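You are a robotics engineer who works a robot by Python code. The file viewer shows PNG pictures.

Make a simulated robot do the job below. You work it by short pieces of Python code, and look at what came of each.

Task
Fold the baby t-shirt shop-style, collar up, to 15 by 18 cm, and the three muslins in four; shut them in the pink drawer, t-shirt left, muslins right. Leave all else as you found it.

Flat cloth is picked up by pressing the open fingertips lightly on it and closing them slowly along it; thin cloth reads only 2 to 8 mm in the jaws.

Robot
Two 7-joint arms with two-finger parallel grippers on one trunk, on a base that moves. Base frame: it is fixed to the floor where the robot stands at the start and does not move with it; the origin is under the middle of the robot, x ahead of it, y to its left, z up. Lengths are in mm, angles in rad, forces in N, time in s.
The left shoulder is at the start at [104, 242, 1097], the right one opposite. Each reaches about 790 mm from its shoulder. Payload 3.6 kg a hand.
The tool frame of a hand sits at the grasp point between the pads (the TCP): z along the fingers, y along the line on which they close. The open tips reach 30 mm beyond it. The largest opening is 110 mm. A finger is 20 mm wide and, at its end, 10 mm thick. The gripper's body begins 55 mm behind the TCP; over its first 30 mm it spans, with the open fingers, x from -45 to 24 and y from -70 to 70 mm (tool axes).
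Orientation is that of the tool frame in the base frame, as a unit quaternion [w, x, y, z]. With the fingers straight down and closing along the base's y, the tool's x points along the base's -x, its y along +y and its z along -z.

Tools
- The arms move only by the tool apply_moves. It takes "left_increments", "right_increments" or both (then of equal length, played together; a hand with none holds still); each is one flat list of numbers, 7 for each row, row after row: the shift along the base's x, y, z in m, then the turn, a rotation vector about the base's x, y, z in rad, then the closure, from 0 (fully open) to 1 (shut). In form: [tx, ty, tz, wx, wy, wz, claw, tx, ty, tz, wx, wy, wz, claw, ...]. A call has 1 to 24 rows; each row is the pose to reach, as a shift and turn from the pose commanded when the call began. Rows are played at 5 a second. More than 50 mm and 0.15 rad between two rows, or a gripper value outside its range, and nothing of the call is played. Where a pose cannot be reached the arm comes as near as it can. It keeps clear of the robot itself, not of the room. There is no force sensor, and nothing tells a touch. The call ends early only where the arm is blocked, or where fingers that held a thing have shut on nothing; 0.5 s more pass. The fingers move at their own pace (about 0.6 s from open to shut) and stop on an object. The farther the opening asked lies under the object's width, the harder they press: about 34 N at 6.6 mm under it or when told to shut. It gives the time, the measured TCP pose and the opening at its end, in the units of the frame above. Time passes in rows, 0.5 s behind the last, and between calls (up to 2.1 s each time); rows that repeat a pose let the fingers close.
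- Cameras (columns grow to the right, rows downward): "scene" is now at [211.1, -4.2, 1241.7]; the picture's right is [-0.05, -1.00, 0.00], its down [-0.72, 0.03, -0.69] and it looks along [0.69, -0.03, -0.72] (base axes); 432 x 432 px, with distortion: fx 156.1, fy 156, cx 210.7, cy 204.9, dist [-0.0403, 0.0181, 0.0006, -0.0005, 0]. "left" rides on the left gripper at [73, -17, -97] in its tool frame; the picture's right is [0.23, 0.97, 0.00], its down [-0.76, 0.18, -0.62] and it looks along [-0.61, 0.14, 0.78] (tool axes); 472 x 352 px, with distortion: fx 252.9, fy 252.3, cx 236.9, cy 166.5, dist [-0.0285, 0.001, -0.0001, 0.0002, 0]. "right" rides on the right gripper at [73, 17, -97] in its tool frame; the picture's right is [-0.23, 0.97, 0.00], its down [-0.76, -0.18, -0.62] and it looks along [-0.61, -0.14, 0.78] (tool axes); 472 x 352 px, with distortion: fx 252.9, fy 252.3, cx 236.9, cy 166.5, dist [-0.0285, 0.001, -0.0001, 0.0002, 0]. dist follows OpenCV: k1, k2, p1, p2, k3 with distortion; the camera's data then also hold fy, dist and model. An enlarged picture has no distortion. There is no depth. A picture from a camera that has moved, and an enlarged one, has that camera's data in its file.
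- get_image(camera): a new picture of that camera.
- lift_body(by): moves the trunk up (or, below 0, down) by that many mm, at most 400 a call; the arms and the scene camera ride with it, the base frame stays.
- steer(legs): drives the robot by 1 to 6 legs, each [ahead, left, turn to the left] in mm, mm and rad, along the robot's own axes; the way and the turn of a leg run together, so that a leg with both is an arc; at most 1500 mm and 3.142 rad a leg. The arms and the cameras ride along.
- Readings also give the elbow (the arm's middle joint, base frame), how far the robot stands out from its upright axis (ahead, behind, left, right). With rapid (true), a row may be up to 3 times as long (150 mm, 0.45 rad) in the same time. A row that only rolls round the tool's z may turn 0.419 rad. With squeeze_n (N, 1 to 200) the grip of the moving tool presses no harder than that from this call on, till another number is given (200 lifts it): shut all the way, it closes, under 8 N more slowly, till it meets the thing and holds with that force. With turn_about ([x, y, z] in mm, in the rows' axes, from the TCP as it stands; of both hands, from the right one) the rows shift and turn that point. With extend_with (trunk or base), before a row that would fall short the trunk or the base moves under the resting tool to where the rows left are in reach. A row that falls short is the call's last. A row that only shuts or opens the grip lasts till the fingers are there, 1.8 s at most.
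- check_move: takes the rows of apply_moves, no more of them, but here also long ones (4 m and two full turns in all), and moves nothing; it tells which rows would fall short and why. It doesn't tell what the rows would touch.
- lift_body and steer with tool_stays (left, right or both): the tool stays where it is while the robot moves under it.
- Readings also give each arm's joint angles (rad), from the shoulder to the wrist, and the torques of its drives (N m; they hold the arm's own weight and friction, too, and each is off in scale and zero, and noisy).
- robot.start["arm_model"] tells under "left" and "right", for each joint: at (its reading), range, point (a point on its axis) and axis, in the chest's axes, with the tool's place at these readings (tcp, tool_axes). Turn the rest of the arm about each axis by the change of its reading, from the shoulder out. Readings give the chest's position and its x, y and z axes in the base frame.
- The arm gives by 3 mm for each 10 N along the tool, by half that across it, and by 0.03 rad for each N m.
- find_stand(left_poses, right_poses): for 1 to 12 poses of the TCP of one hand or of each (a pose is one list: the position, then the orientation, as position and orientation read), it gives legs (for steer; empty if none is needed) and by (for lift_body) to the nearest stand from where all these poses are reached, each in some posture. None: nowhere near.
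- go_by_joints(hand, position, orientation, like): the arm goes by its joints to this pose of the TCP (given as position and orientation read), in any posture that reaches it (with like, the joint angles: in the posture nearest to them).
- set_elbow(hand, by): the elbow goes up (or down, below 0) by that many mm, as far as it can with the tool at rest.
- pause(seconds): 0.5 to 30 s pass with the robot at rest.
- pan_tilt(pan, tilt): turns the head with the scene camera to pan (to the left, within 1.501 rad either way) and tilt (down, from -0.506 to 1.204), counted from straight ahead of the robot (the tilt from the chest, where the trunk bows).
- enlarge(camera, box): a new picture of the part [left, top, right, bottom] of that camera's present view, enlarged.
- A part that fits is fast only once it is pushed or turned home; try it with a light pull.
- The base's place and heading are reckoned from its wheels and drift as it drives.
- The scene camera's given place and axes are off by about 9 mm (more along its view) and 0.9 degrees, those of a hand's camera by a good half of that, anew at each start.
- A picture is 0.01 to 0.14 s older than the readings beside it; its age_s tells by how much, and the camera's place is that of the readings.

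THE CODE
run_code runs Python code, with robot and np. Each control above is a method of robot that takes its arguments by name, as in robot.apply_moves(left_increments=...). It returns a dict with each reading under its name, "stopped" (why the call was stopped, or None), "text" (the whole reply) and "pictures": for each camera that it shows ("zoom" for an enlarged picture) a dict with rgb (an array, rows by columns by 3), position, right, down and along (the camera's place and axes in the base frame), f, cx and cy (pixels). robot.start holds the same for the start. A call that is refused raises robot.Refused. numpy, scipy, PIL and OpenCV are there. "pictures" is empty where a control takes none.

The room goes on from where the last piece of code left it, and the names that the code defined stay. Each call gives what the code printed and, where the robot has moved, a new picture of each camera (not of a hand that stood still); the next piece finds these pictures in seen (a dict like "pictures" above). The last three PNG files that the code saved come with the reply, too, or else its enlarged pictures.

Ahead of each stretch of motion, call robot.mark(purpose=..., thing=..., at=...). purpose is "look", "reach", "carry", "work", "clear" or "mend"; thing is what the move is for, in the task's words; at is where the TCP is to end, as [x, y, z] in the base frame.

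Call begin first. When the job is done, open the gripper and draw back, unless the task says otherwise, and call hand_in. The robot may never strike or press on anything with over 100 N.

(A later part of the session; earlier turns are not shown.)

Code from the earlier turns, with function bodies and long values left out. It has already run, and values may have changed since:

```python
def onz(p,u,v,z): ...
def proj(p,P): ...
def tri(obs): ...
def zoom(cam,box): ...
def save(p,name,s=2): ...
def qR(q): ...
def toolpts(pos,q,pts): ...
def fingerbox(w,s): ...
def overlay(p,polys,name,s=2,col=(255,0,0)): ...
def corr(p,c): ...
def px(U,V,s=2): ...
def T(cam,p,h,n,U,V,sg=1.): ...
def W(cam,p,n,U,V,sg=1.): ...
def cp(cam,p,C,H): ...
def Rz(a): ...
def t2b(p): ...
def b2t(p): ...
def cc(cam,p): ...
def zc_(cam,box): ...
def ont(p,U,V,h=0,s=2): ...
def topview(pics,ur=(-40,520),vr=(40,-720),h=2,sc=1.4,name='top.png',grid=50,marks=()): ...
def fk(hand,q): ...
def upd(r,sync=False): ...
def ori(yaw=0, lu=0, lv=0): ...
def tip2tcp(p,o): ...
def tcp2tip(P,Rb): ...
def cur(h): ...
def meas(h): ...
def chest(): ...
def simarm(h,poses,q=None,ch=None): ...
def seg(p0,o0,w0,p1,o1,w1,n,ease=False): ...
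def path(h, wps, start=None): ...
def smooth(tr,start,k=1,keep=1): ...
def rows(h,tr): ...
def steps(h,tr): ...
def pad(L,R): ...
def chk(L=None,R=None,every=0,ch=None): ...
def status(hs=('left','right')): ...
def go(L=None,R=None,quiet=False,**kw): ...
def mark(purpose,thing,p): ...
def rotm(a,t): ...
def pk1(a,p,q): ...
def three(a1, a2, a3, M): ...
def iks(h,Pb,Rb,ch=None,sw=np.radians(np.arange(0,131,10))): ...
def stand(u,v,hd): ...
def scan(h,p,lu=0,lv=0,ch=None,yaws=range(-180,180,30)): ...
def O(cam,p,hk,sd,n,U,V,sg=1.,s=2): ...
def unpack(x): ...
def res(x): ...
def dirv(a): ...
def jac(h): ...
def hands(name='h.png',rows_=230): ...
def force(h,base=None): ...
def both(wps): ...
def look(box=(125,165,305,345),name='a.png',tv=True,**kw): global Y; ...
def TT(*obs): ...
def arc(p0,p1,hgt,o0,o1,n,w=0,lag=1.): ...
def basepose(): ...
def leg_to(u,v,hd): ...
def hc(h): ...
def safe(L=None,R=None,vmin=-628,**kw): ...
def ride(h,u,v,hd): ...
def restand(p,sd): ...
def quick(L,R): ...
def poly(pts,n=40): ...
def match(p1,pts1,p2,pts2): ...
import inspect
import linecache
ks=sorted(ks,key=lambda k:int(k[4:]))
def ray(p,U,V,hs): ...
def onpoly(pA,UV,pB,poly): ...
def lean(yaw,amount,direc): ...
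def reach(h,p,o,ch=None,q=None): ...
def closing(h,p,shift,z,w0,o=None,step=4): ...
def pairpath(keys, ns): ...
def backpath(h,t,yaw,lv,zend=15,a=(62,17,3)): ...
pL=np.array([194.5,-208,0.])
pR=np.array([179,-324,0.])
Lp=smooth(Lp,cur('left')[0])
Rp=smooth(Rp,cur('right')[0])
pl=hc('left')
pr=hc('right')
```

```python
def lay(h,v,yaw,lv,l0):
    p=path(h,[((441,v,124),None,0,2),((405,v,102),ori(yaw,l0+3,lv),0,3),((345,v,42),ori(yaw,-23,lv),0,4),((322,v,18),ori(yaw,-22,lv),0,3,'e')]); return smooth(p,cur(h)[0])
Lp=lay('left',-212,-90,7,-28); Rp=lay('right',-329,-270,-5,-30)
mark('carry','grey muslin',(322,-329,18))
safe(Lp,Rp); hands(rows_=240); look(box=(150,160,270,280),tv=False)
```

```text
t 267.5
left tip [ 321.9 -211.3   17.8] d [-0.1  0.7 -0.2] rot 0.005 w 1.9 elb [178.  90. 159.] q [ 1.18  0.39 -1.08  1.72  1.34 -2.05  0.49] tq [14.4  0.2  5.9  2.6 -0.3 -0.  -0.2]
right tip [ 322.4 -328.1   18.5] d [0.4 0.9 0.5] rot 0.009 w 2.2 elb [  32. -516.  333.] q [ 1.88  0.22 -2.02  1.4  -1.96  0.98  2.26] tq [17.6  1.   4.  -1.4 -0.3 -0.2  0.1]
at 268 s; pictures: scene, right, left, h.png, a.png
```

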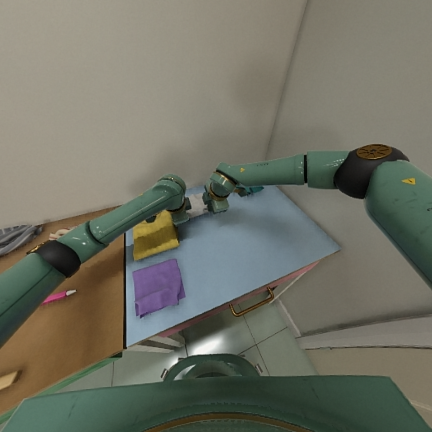

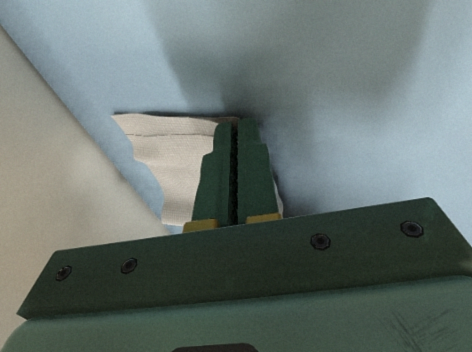

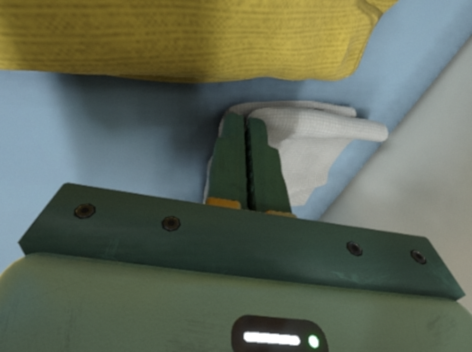

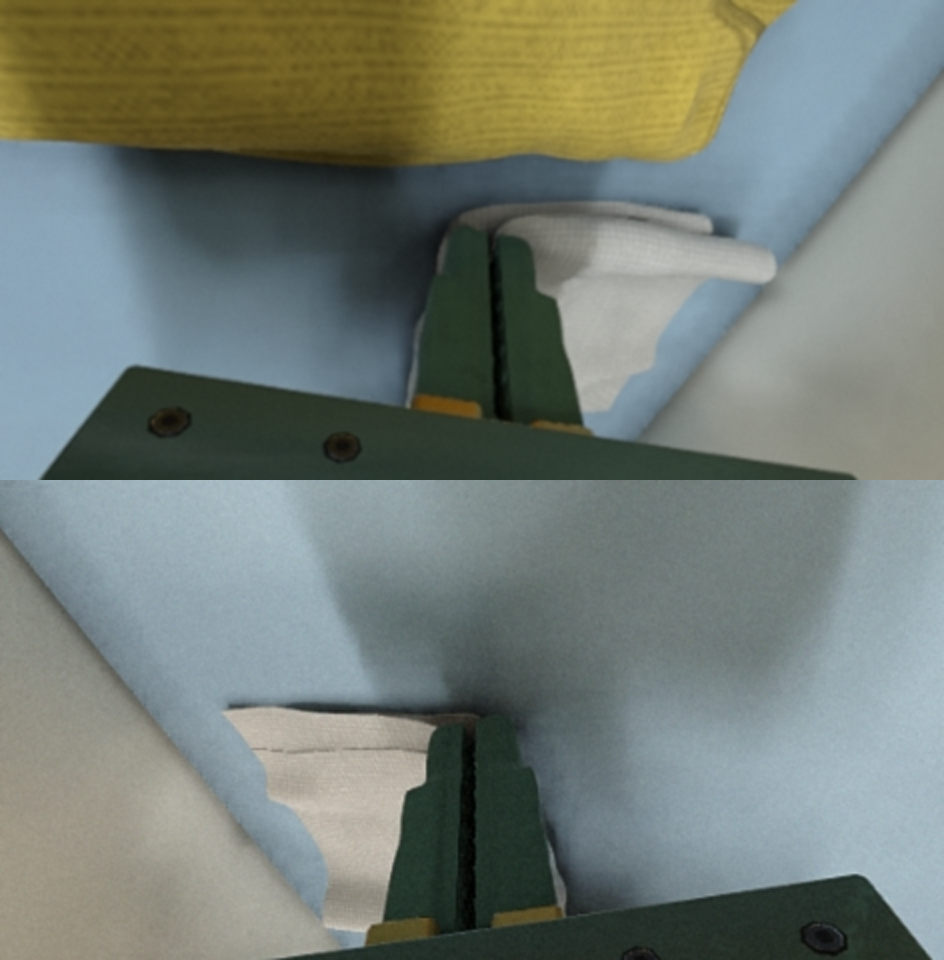

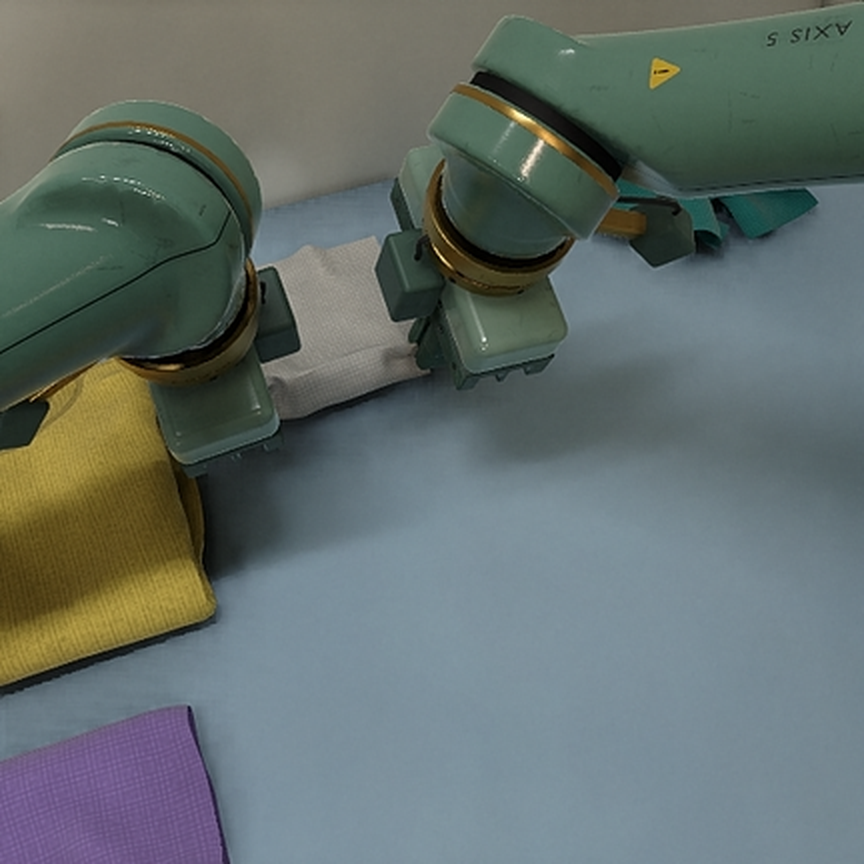

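```python
def rel(h,v,yaw,lv,end,oe):
    p=path(h,[((319,v,20),None,22,3),((308,v,48),None,None,2)]); return p+smooth(path(h,[(end,oe,30,7,'e')],start=p[-1]),p[-1][0])
Lp=rel('left',-212,-90,7,(215,-175,115),ori(-90,0,8)); Rp=rel('right',-329,-270,-5,(340,-490,150),ori(-235,-12,0))
chk(Lp,Rp); mark('clear','grey muslin',(340,-490,150))
safe(Lp,Rp); look(box=(160,160,280,280),ur=(260,510),vr=(-170,-460),sc=3,grid=20,h=6); save(hc('right'),'r.png')
```

```text
left 12 rows; step 20 mm 0.068 rad | err max 0.0 elbow v min 90 z min 158 end [208. 127. 231.] [ 1.43  0.54 -1.08  1.97  2.19 -2.28  0.9 ] dq max 0.13
right 12 rows; step 33 mm 0.115 rad | err max 0.1 elbow v min -544 z min 333 end [  10. -535.  398.] [ 2.11  0.3  -2.06  0.99 -1.57  1.43  0.81] dq max 0.26
every row is in reach
t 270.7
left tip [ 215.2 -174.3  114.9] d [ 0.2  0.7 -0.1] rot 0.002 w 31.1 elb [209. 129. 235.] q [ 1.44  0.55 -1.1   1.98  2.18 -2.26  0.89] tq [13.6 -0.3  6.9  0.2 -0.1  0.1 -0.2]
right tip [ 340.5 -488.4  150.4] d [0.5 1.6 0.4] rot 0.010 w 31.1 elb [  10. -536.  397.] q [ 2.1   0.3  -2.04  1.   -1.6   1.44  0.82] tq [20.2  0.7  2.8 -3.3 -0.3 -0.2  0.1]
at 271 s; pictures: scene, right, left, a.png, top.png, r.png
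```

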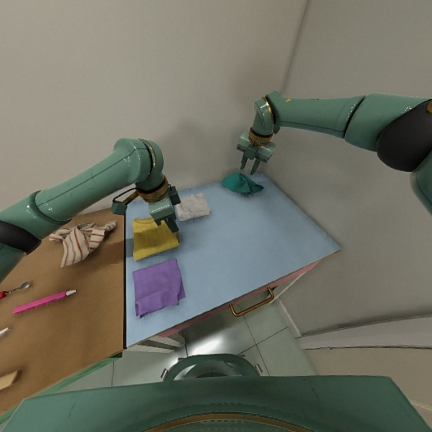

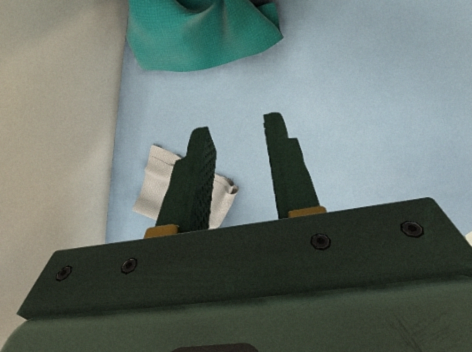

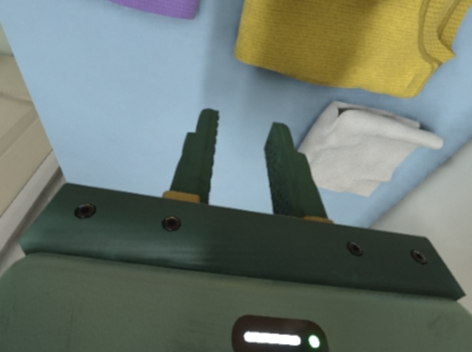

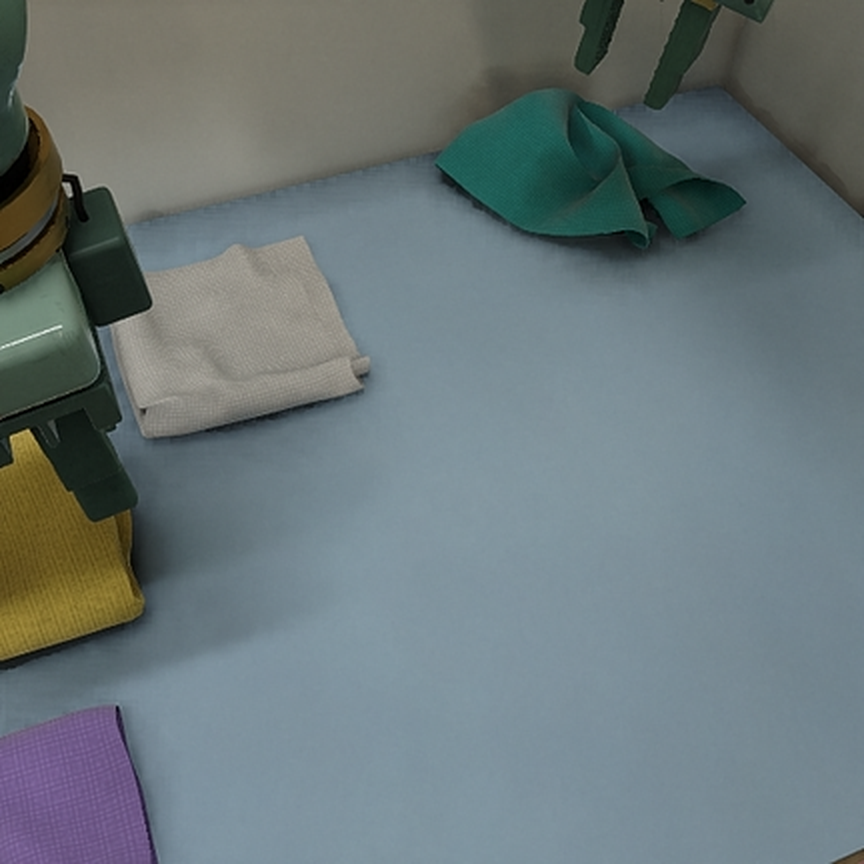

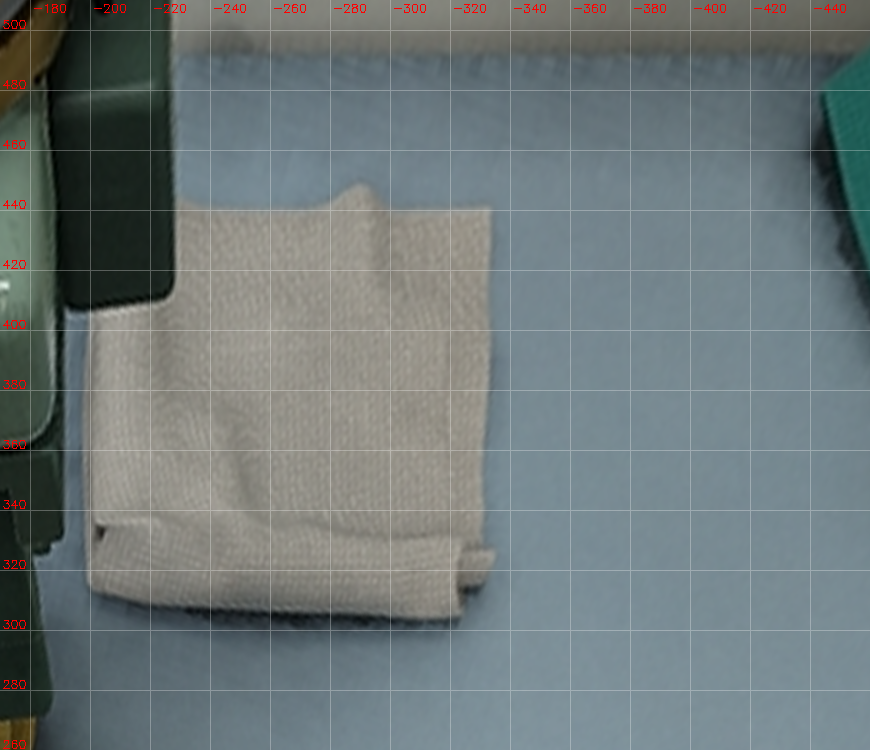

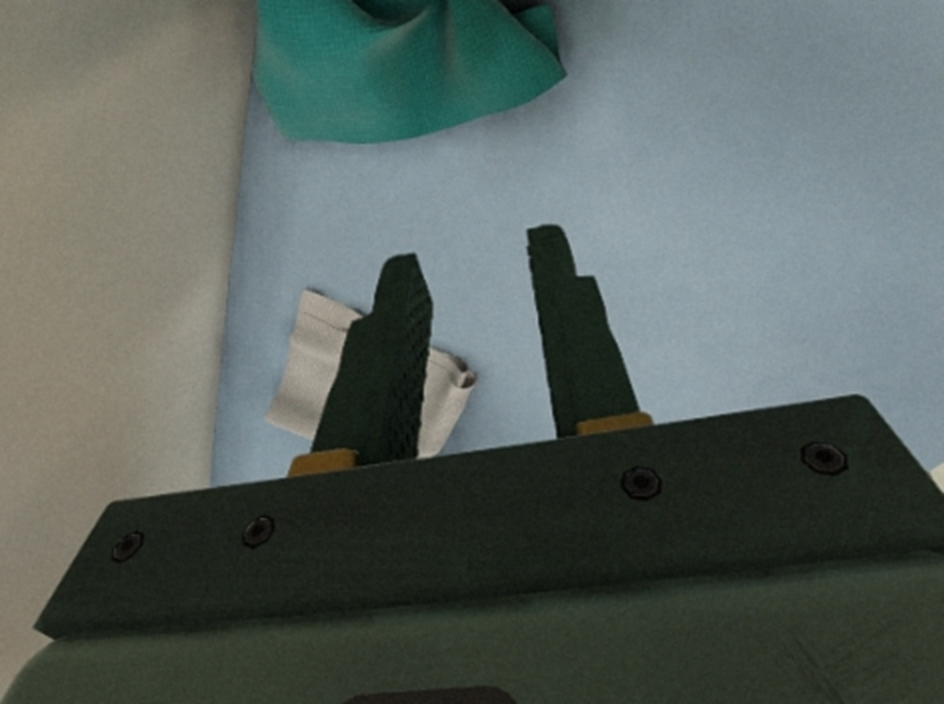

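```python
save(zc_('left',(285,85,455,210)),'zl.png')
YT=zc_('scene',(217,160,269,205)); save(YT,'yt.png')
ZT_=zc_('right',(120,0,300,100)); save(ZT_,'zg.png')
```

```text
at 271 s; pictures: zl.png, yt.png, zg.png
```

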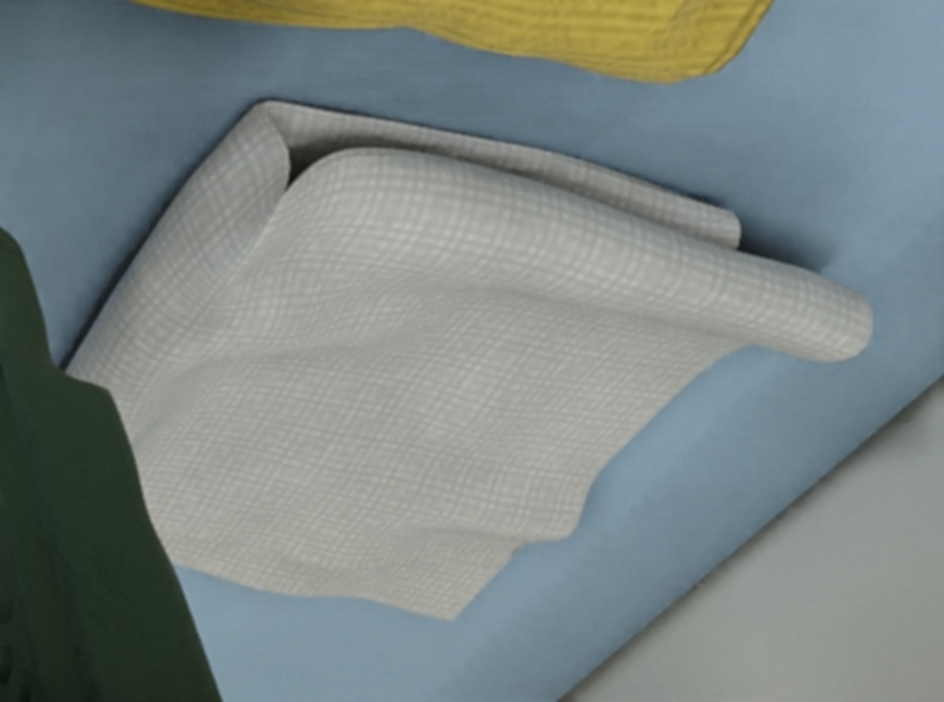

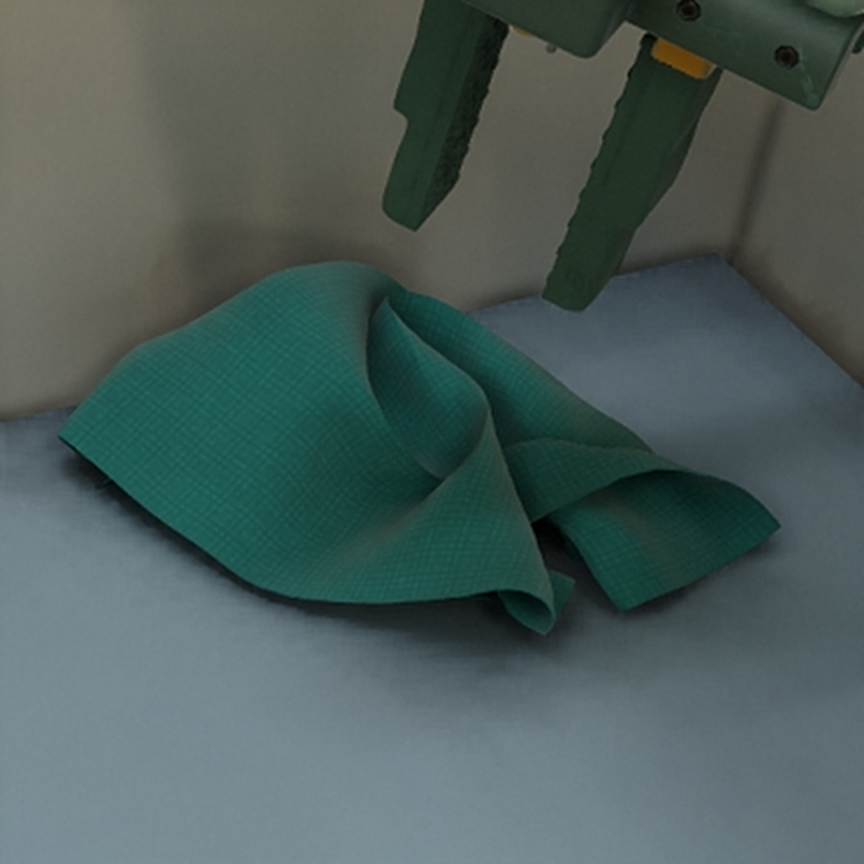

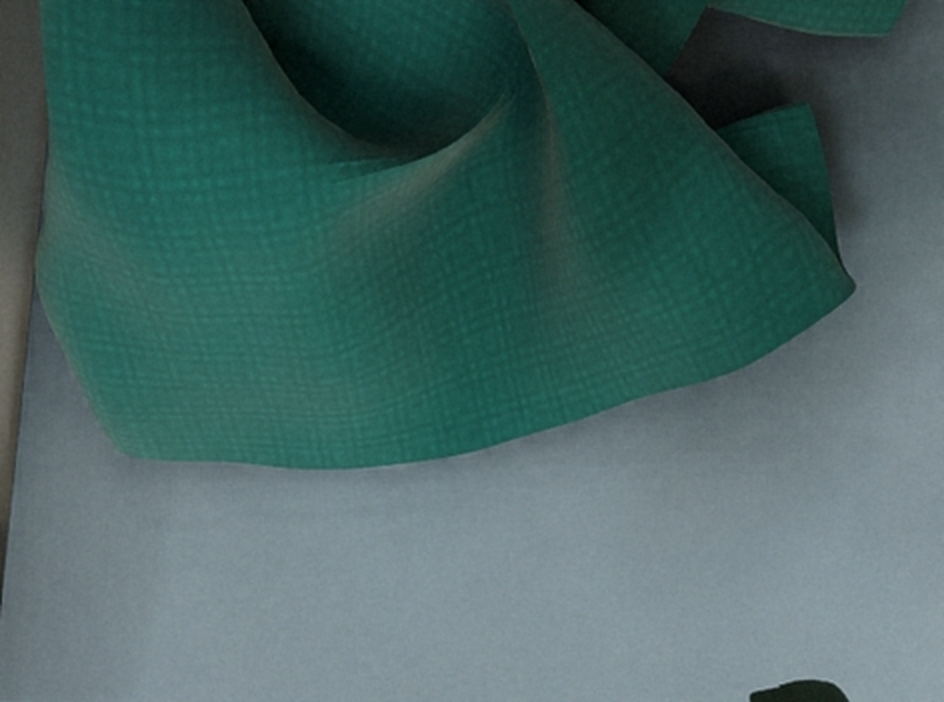

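```python
print('Ta',TT((YT,573,578),(ZT_,808,103)))
print('Tb',TT((YT,622,610),(ZT_,890,37)))
print('curl',TT((YT,552,608),(ZT_,855,287)))
print('fold',TT((YT,60,437),(ZT_,125,455)))
print('Tb edge',TT((YT,550,517),(ZT_,707,8)))
print([ont(YT,780,527,h) for h in (2,10,20)])
print([ont(YT,660,470,h) for h in (20,30,40)])
topview([YT],ur=(320,510),vr=(-420,-650),sc=4,grid=10,h=4)
print(robot.start['arm_model']['right'].keys()); print(chest()[0],b2t(chest()[0]))
```

```text
Ta (array([ 360.1, -550.4,   11.1]), [1.9, 1.9])
Tb (array([ 352. , -563.5,    1.8]), [2.1, 2.1])
curl (array([ 340.1, -529.5,   22.8]), [2.4, 2.4])
fold (array([ 467. , -439.5,   14.1]), [1.2, 1.2])
Tb edge (array([ 381.7, -555.7,   14.7]), [2.5, 2.5])
[array([ 368.2, -624.5,    2. ]), array([ 360.7, -617. ,   10. ]), array([ 351.3, -607.7,   20. ])]
[array([ 385.4, -590.5,   20. ]), array([ 375.3, -581.5,   30. ]), array([ 365.1, -572.5,   40. ])]
dict_keys(['at', 'range', 'point', 'axis', 'slides', 'tcp', 'tool_axes'])
[ 341.4   55.7 1100.3] [-185.539 -138.884  326.248]
at 271 s; pictures: top.png
```

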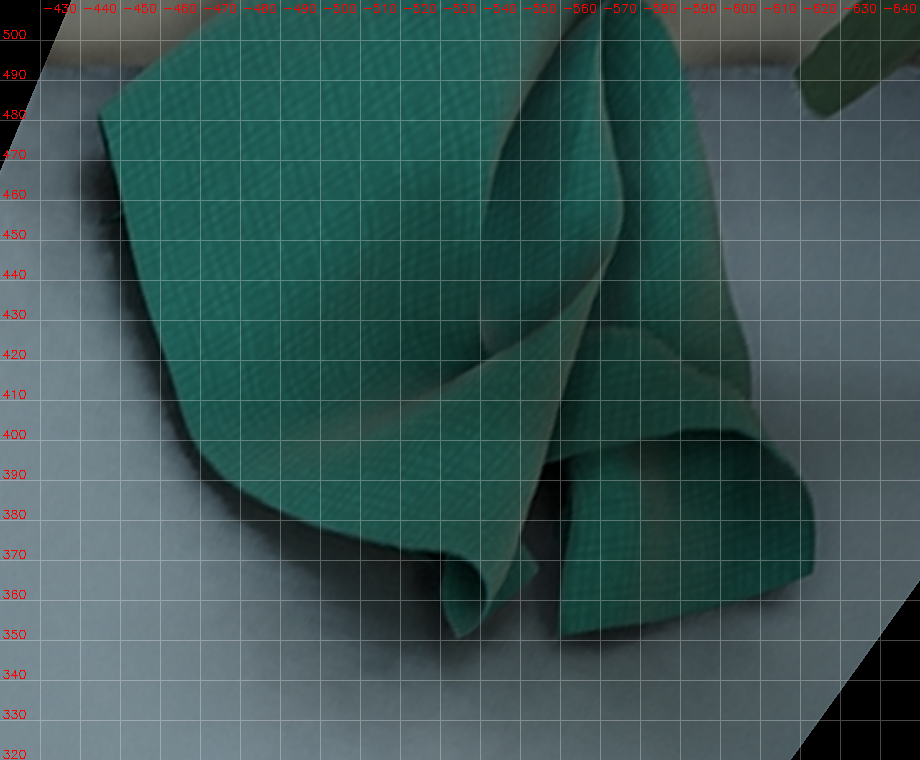

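```python
gT=np.array([352,-562,0.])+22*dirv(-78)+9*dirv(12); print(gT)
R=path('right',[(gT+[0,0,50],ori(-168,-3,0),33,9),(gT+[0,0,2],None,None,3)])
print(robot.check_move(right_increments=rows('right',R))['text'])
Pb,Rb=tip2tcp(gT+[0,0,2],ori(-168,-3,0)); qq=Rb.as_quat()
print(robot.find_stand(right_poses=[[*map(float,Pb),float(qq[3]),*map(float,qq[:3])]])['text'])
u0,v0,h0=basepose()
for dh in (.15,.2,.25,.3):
    ch=stand(u0,v0,h0+dh)
    d,o=iks('right',Pb,Rb,ch=ch); print(dh,round(d),[(round(x[0]),x[2].round()) for x in o if x[1][5]>0 and x[1][2]<0][-3:], ride('right',u0,v0,h0+dh)[0].round(), ride('left',u0,v0,h0+dh)[0].round())
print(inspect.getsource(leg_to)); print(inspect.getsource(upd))
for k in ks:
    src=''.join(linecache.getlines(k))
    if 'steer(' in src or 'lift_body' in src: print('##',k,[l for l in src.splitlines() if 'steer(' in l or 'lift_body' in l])
```

```text
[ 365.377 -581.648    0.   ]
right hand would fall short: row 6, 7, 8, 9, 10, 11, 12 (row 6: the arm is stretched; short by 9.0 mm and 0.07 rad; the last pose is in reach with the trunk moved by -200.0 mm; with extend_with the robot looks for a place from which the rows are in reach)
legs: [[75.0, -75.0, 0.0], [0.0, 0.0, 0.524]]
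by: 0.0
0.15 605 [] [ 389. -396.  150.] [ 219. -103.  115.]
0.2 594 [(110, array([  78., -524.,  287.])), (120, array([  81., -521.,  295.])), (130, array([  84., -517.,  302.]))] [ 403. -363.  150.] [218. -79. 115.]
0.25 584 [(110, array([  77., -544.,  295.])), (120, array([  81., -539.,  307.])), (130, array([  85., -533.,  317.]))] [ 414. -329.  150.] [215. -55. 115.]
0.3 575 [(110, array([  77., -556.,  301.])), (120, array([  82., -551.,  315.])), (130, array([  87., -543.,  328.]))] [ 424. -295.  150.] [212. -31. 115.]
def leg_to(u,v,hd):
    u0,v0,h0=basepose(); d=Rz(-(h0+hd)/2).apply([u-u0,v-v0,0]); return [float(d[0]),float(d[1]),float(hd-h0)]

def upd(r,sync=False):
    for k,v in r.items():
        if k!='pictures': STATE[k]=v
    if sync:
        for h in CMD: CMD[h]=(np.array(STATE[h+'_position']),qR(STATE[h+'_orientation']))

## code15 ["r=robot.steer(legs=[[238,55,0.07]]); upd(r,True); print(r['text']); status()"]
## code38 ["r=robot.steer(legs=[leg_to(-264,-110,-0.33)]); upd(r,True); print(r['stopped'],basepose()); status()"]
at 271 s; pictures: scene
```

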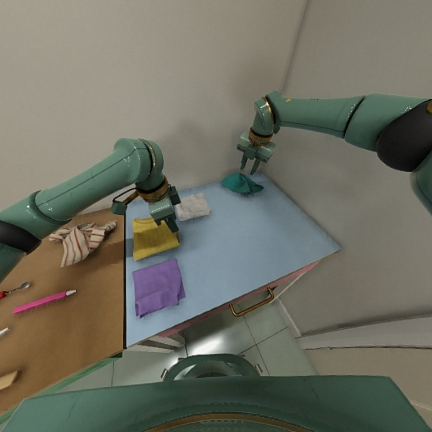

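```python
s0=np.array([372,-572,0.]); s1=np.array([290,-525,0.]); o0=lean(-240,20,163)
Rp=path('right',[(s0+[-16,8,50],o0,0,7),(s0+[-3,1,16],None,None,2),(s0+[0,0,4],None,None,2)]); Rp=smooth(Rp,cur('right')[0],keep=3)
chk(None,Rp); mark('reach','teal muslin',s0+[0,0,8])
safe(None,Rp); save(zc_('right',(110,20,370,210)),'zg.png'); YT=zc_('scene',(217,160,269,205)); save(YT,'yt.png')
```

```text
right 11 rows; step 19 mm 0.025 rad | err max 0.0 elbow v min -557 z min 293 end [  24. -529.  293.] [ 1.76  0.27 -2.03  0.67 -1.65  1.07  0.85] dq max 0.11
every row is in reach
t 273.2
right tip [ 372.  -571.1    9.9] d [0.  0.9 5.9] rot 0.007 w 0.0 elb [  22. -532.  297.] q [ 1.77  0.28 -2.02  0.7  -1.67  1.08  0.87] tq [14.3 -0.5  0.8 -0.5  0.1 -0.   0.2]
at 273 s; pictures: scene, right, zg.png, yt.png
```

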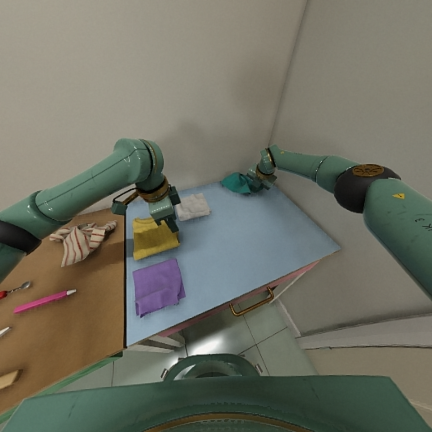

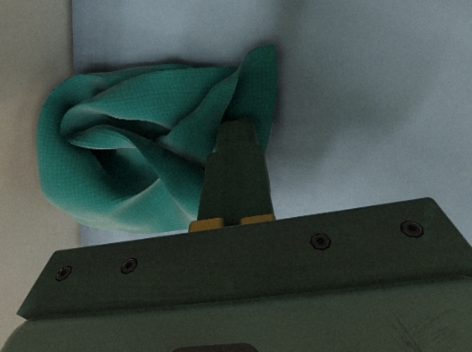

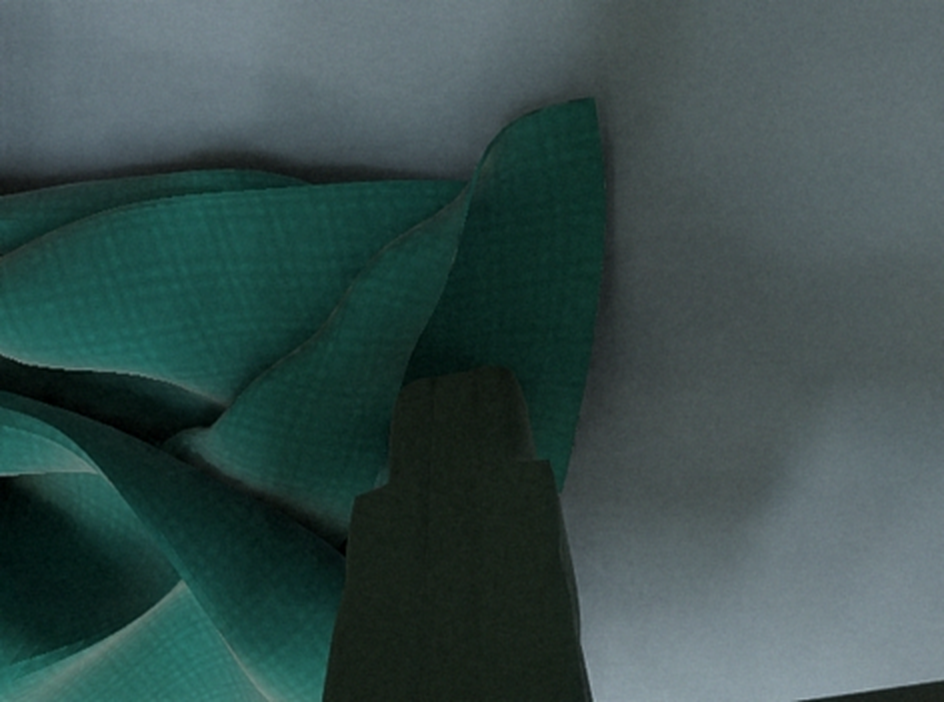

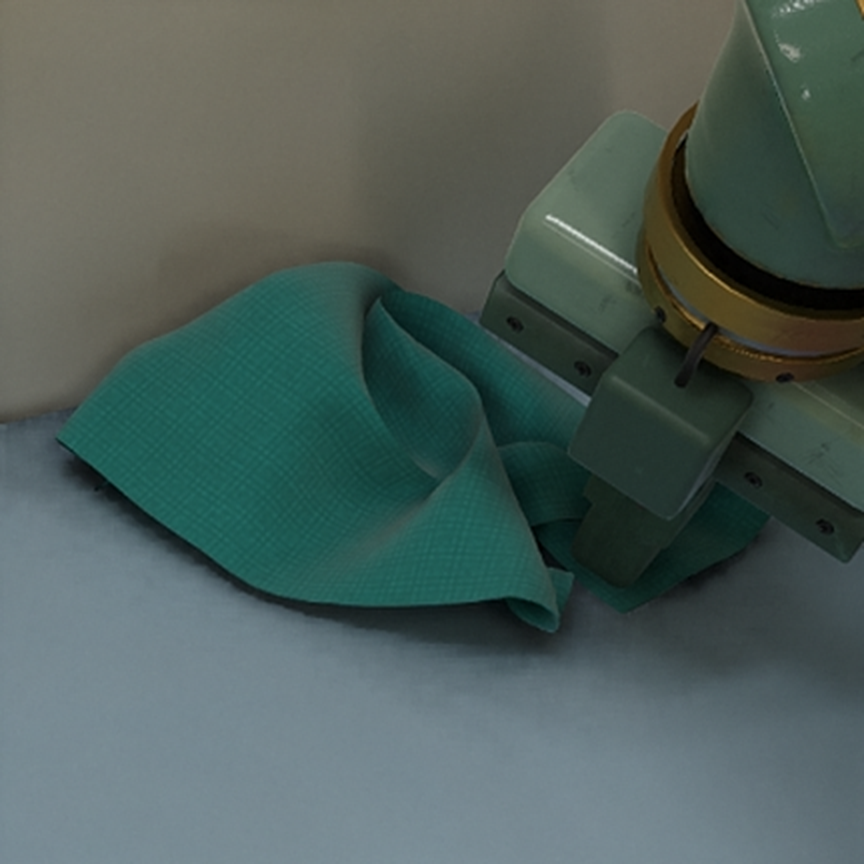

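```python
Rp=path('right',[(s1+[0,0,3],lean(-245,10,163),0,8,'e'),(s1+[-3,1,22],None,None,2),(s1+[-6,-8,50],ori(-258,-2,0),33,3)])
mark('work','teal muslin',s1+[0,0,8])
safe(None,Rp); Z_=zc_('right',(110,10,370,200)); save(Z_,'zg.png'); YT=zc_('scene',(215,165,275,225)); save(YT,'yt.png')
topview([Z_],ur=(230,380),vr=(-470,-620),sc=5.5,grid=10,h=1)
```

```text
t 276.3
right tip [ 284.3 -531.8   51. ] d [0.3 1.2 1. ] rot 0.007 w 33.3 elb [   1. -562.  355.] q [ 1.97  0.39 -2.12  1.04 -1.58  1.43  1.16] tq [18.9 -0.2  2.9 -3.4 -0.1  0.   0.1]
at 276 s; pictures: scene, right, zg.png, yt.png, top.png
```

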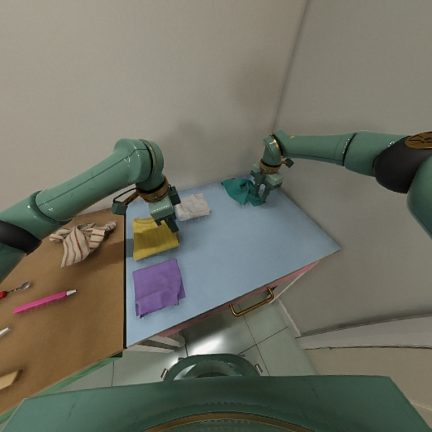

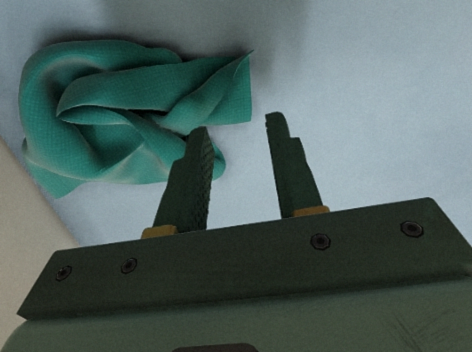

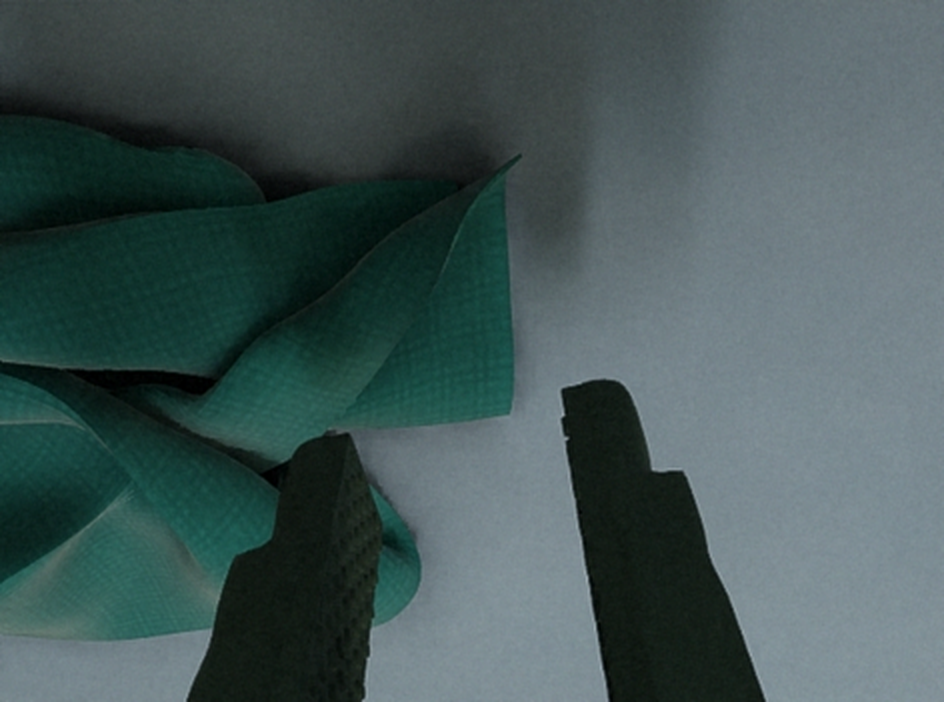

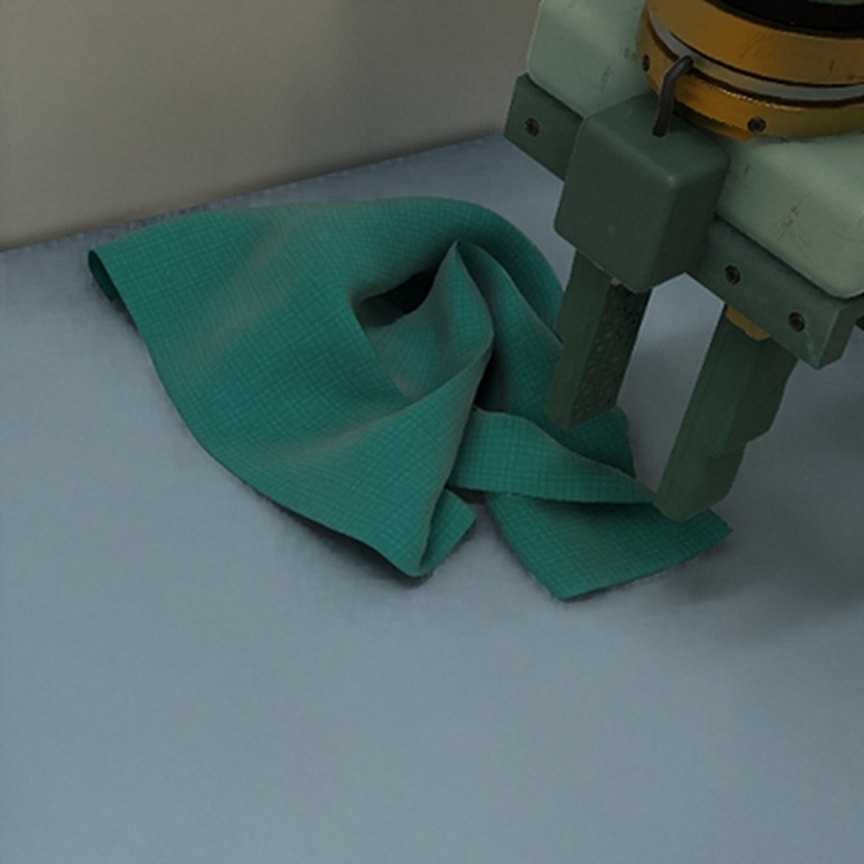

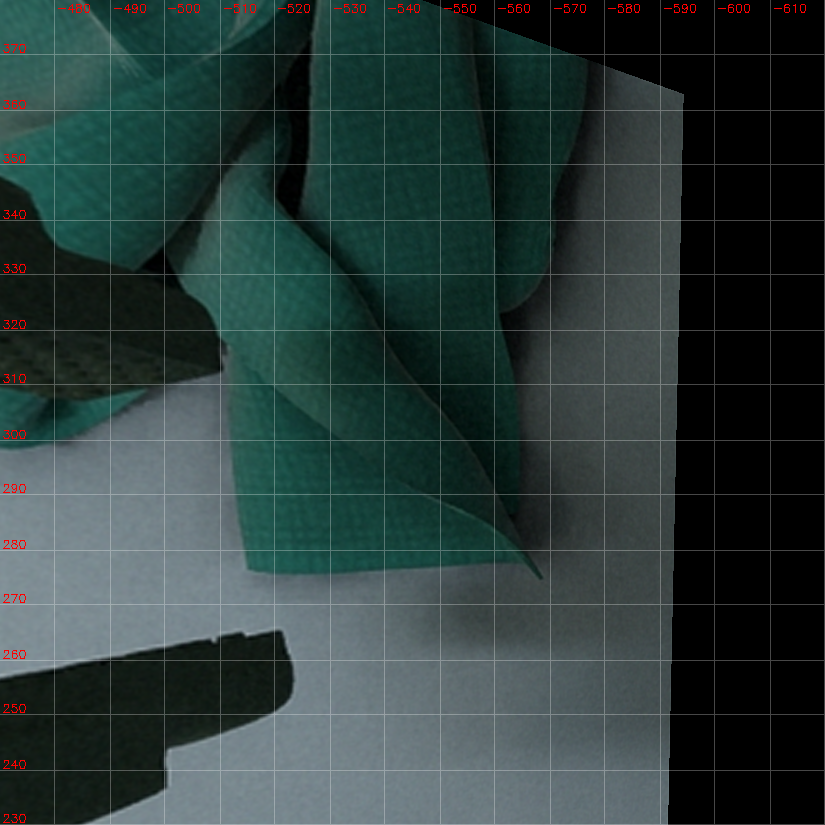

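```python
Z2=zc_('right',(170,30,280,135)); save(Z2,'zg.png'); Y2=zc_('scene',(240,185,272,213)); save(Y2,'yt.png')
```

```text
at 276 s; pictures: zg.png, yt.png
```

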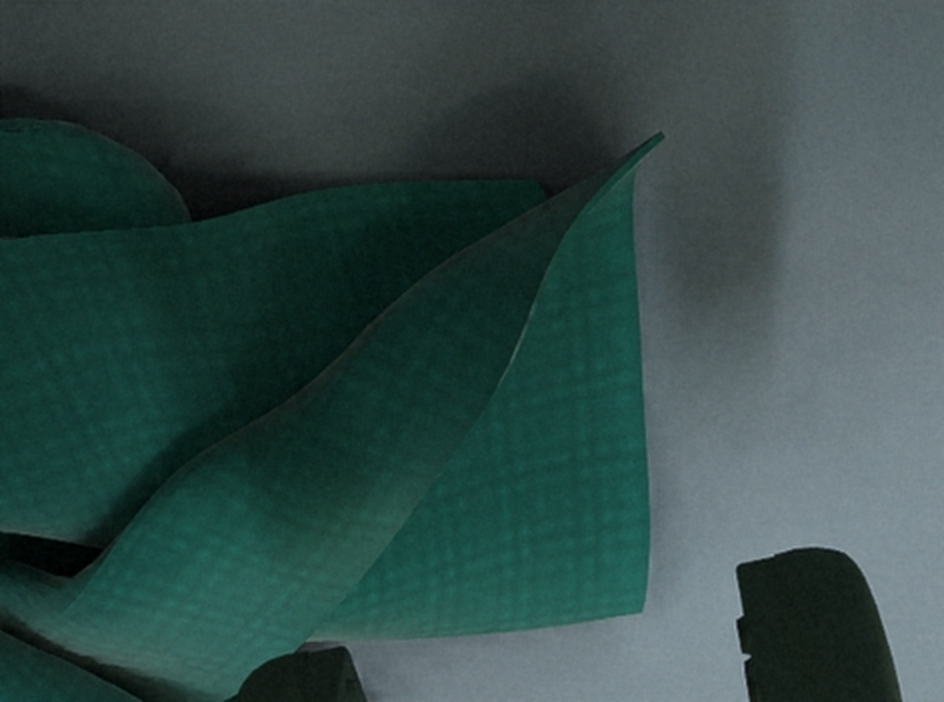

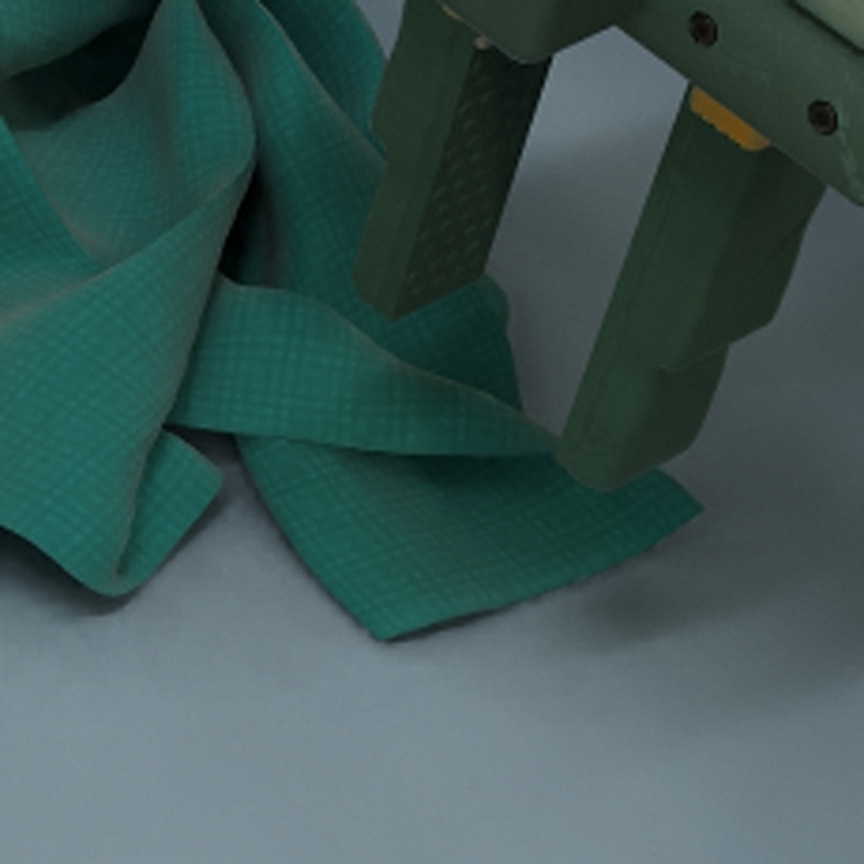

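```python
print('Tc',TT((Z2,662,133),(Y2,703,510)))
lower=[(662,135),(636,172),(633,230),(640,330),(648,450),(649,560),(642,612)]
upper=[(660,131),(615,178),(570,232),(535,305),(505,378),(455,455),(380,555),(310,640)]
for UV in [(665,535),(625,560),(560,588),(470,615),(386,640)]: print('low',UV,onpoly(Y2,UV,Z2,lower))
for UV in [(680,485),(660,468),(540,455),(470,456),(380,450),(290,438)]: print('up',UV,onpoly(Y2,UV,Z2,upper))
print('under fold',[ont(Z2,541,183,h) for h in (2,6,10)])
print(b2t(Z2['position']),b2t(Y2['position']))
```

```text
Tc (array([ 276.3, -570.4,   12.3]), [1.6, 1.6])
low (665, 535) (0.0, array([ 277.5, -563.4,    9.1]), array([634., 213.]))
low (625, 560) (0.0, array([ 277.2, -556.4,    6.2]), array([636., 275.]))
low (560, 588) (0.1, array([ 276.4, -543.9,    5.1]), array([644., 390.]))
low (470, 615) (0.1, array([ 275.7, -526.6,    6.1]), array([649., 544.]))
low (386, 640) (1.5, array([ 277.5, -514.6,    1.9]), array([642., 612.]))
up (680, 485) (0.1, array([ 281. , -566.6,   16. ]), array([597., 200.]))
up (660, 468) (0.1, array([ 283.6, -564.1,   18.2]), array([568., 236.]))
up (540, 455) (0.1, array([ 292.5, -547.3,   18.9]), array([482., 413.]))
up (470, 456) (0.1, array([ 298.3, -538.6,   16.5]), array([432., 485.]))
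up (380, 450) (0.1, array([ 306.6, -527.6,   14.3]), array([366., 572.]))
up (290, 438) (1.0, array([ 315.1, -517.2,   12. ]), array([310., 640.]))
under fold [array([ 286.8, -564.3,    2. ]), array([ 286.6, -565.4,    6. ]), array([ 286.4, -566.5,   10. ])]
[ 277.759 -613.751  177.287] [ -81.787 -177.422  481.591]
at 276 s; pictures: none, as the robot has not moved
```

```python
gT=np.array([279,-567.5,0.]); o=lean(-293,7,67)
Rp=path('right',[(gT+[0,2,38],o,26,5),(gT+[0,0,11.5],None,None,3,'e')])
chk(None,Rp); mark('reach','teal muslin',gT+[0,0,11])
safe(None,Rp); save(zc_('right',(150,50,330,185)),'zg.png'); Y2=zc_('scene',(240,180,278,215)); save(Y2,'yt.png')
```

```text
right 8 rows; step 11 mm 0.125 rad | err max 0.1 elbow v min -559 z min 327 end [  17. -541.  327.] [ 1.88  0.31 -2.2   0.85 -1.63  1.47  1.68] dq max 0.11
every row is in reach
t 278.3
right tip [ 279.  -566.1   12. ] d [-0.   1.4  0.5] rot 0.005 w 27.4 elb [  16. -542.  328.] q [ 1.88  0.31 -2.19  0.86 -1.64  1.48  1.69] tq [19.7  0.1  2.1 -4.  -0.2 -0.   0. ]
at 278 s; pictures: scene, right, zg.png, yt.png
```

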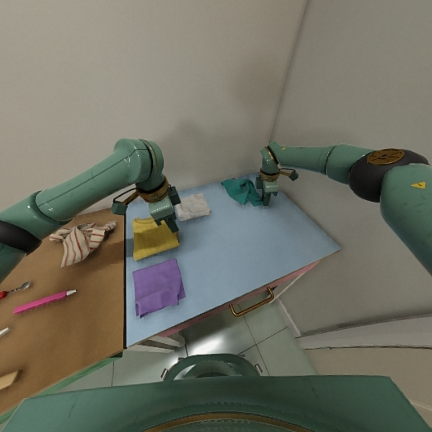

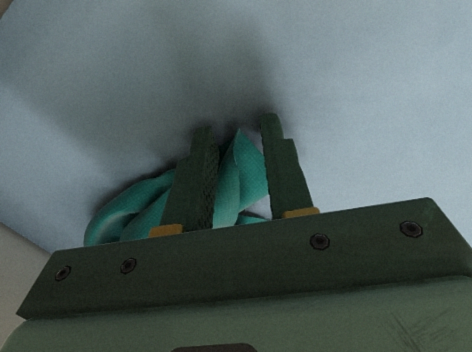

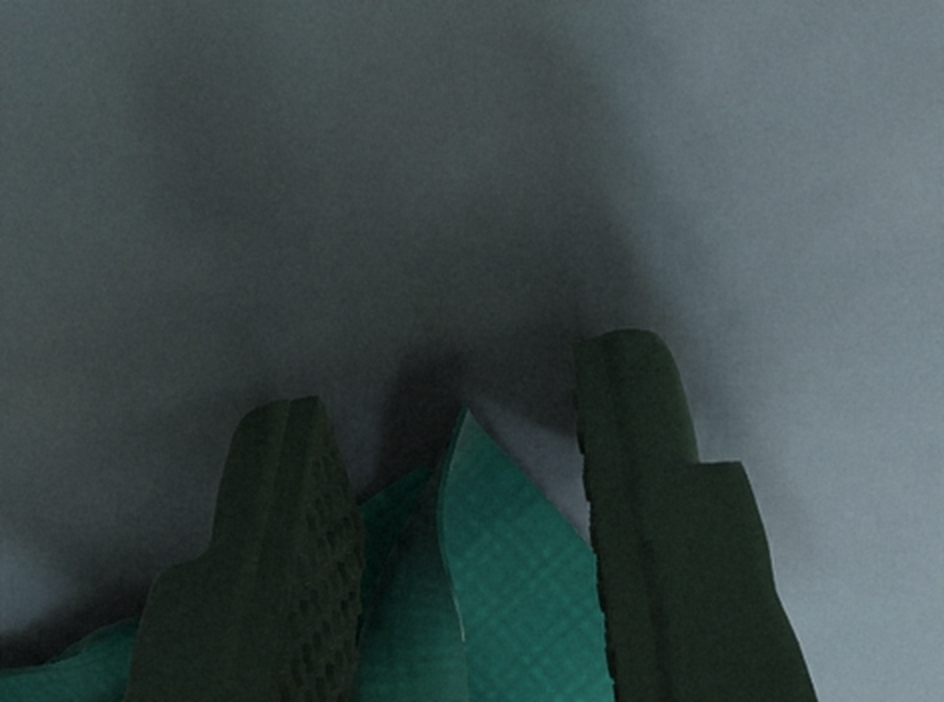

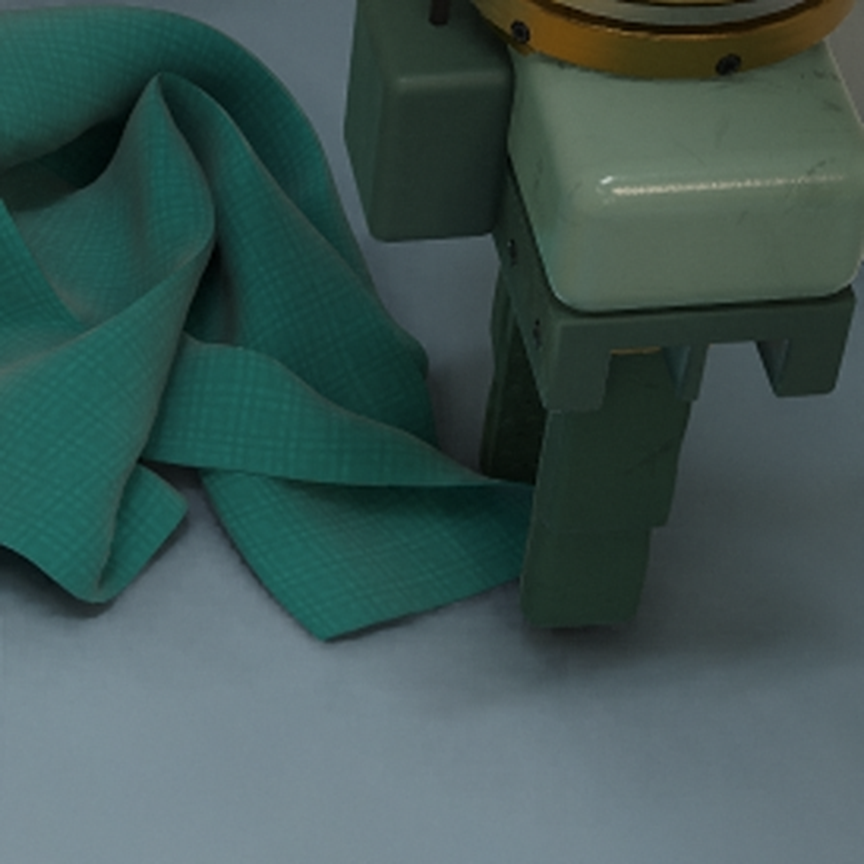

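```python
p=gT+3*dirv(67)
Rp=path('right',[(p+[0,0,10.5],None,20,1),(p+[-1,1,10.5],None,12,1),(p+[-2,2,10.5],None,0,1),(p+[-3,3,10.5],None,0,1),(p+[-4,4,11],None,0,1)])
safe(None,Rp); save(zc_('right',(150,50,330,185)),'zg.png')
```

```text
t 279.6
right tip [ 276.7 -560.1   11.6] d [0.5 0.6 0.6] rot 0.004 w 1.5 elb [  16. -544.  330.] q [ 1.89  0.32 -2.19  0.9  -1.65  1.47  1.72] tq [19.7  0.4  2.2 -3.7 -0.1  0.1  0.1]
at 280 s; pictures: scene, right, zg.png
```

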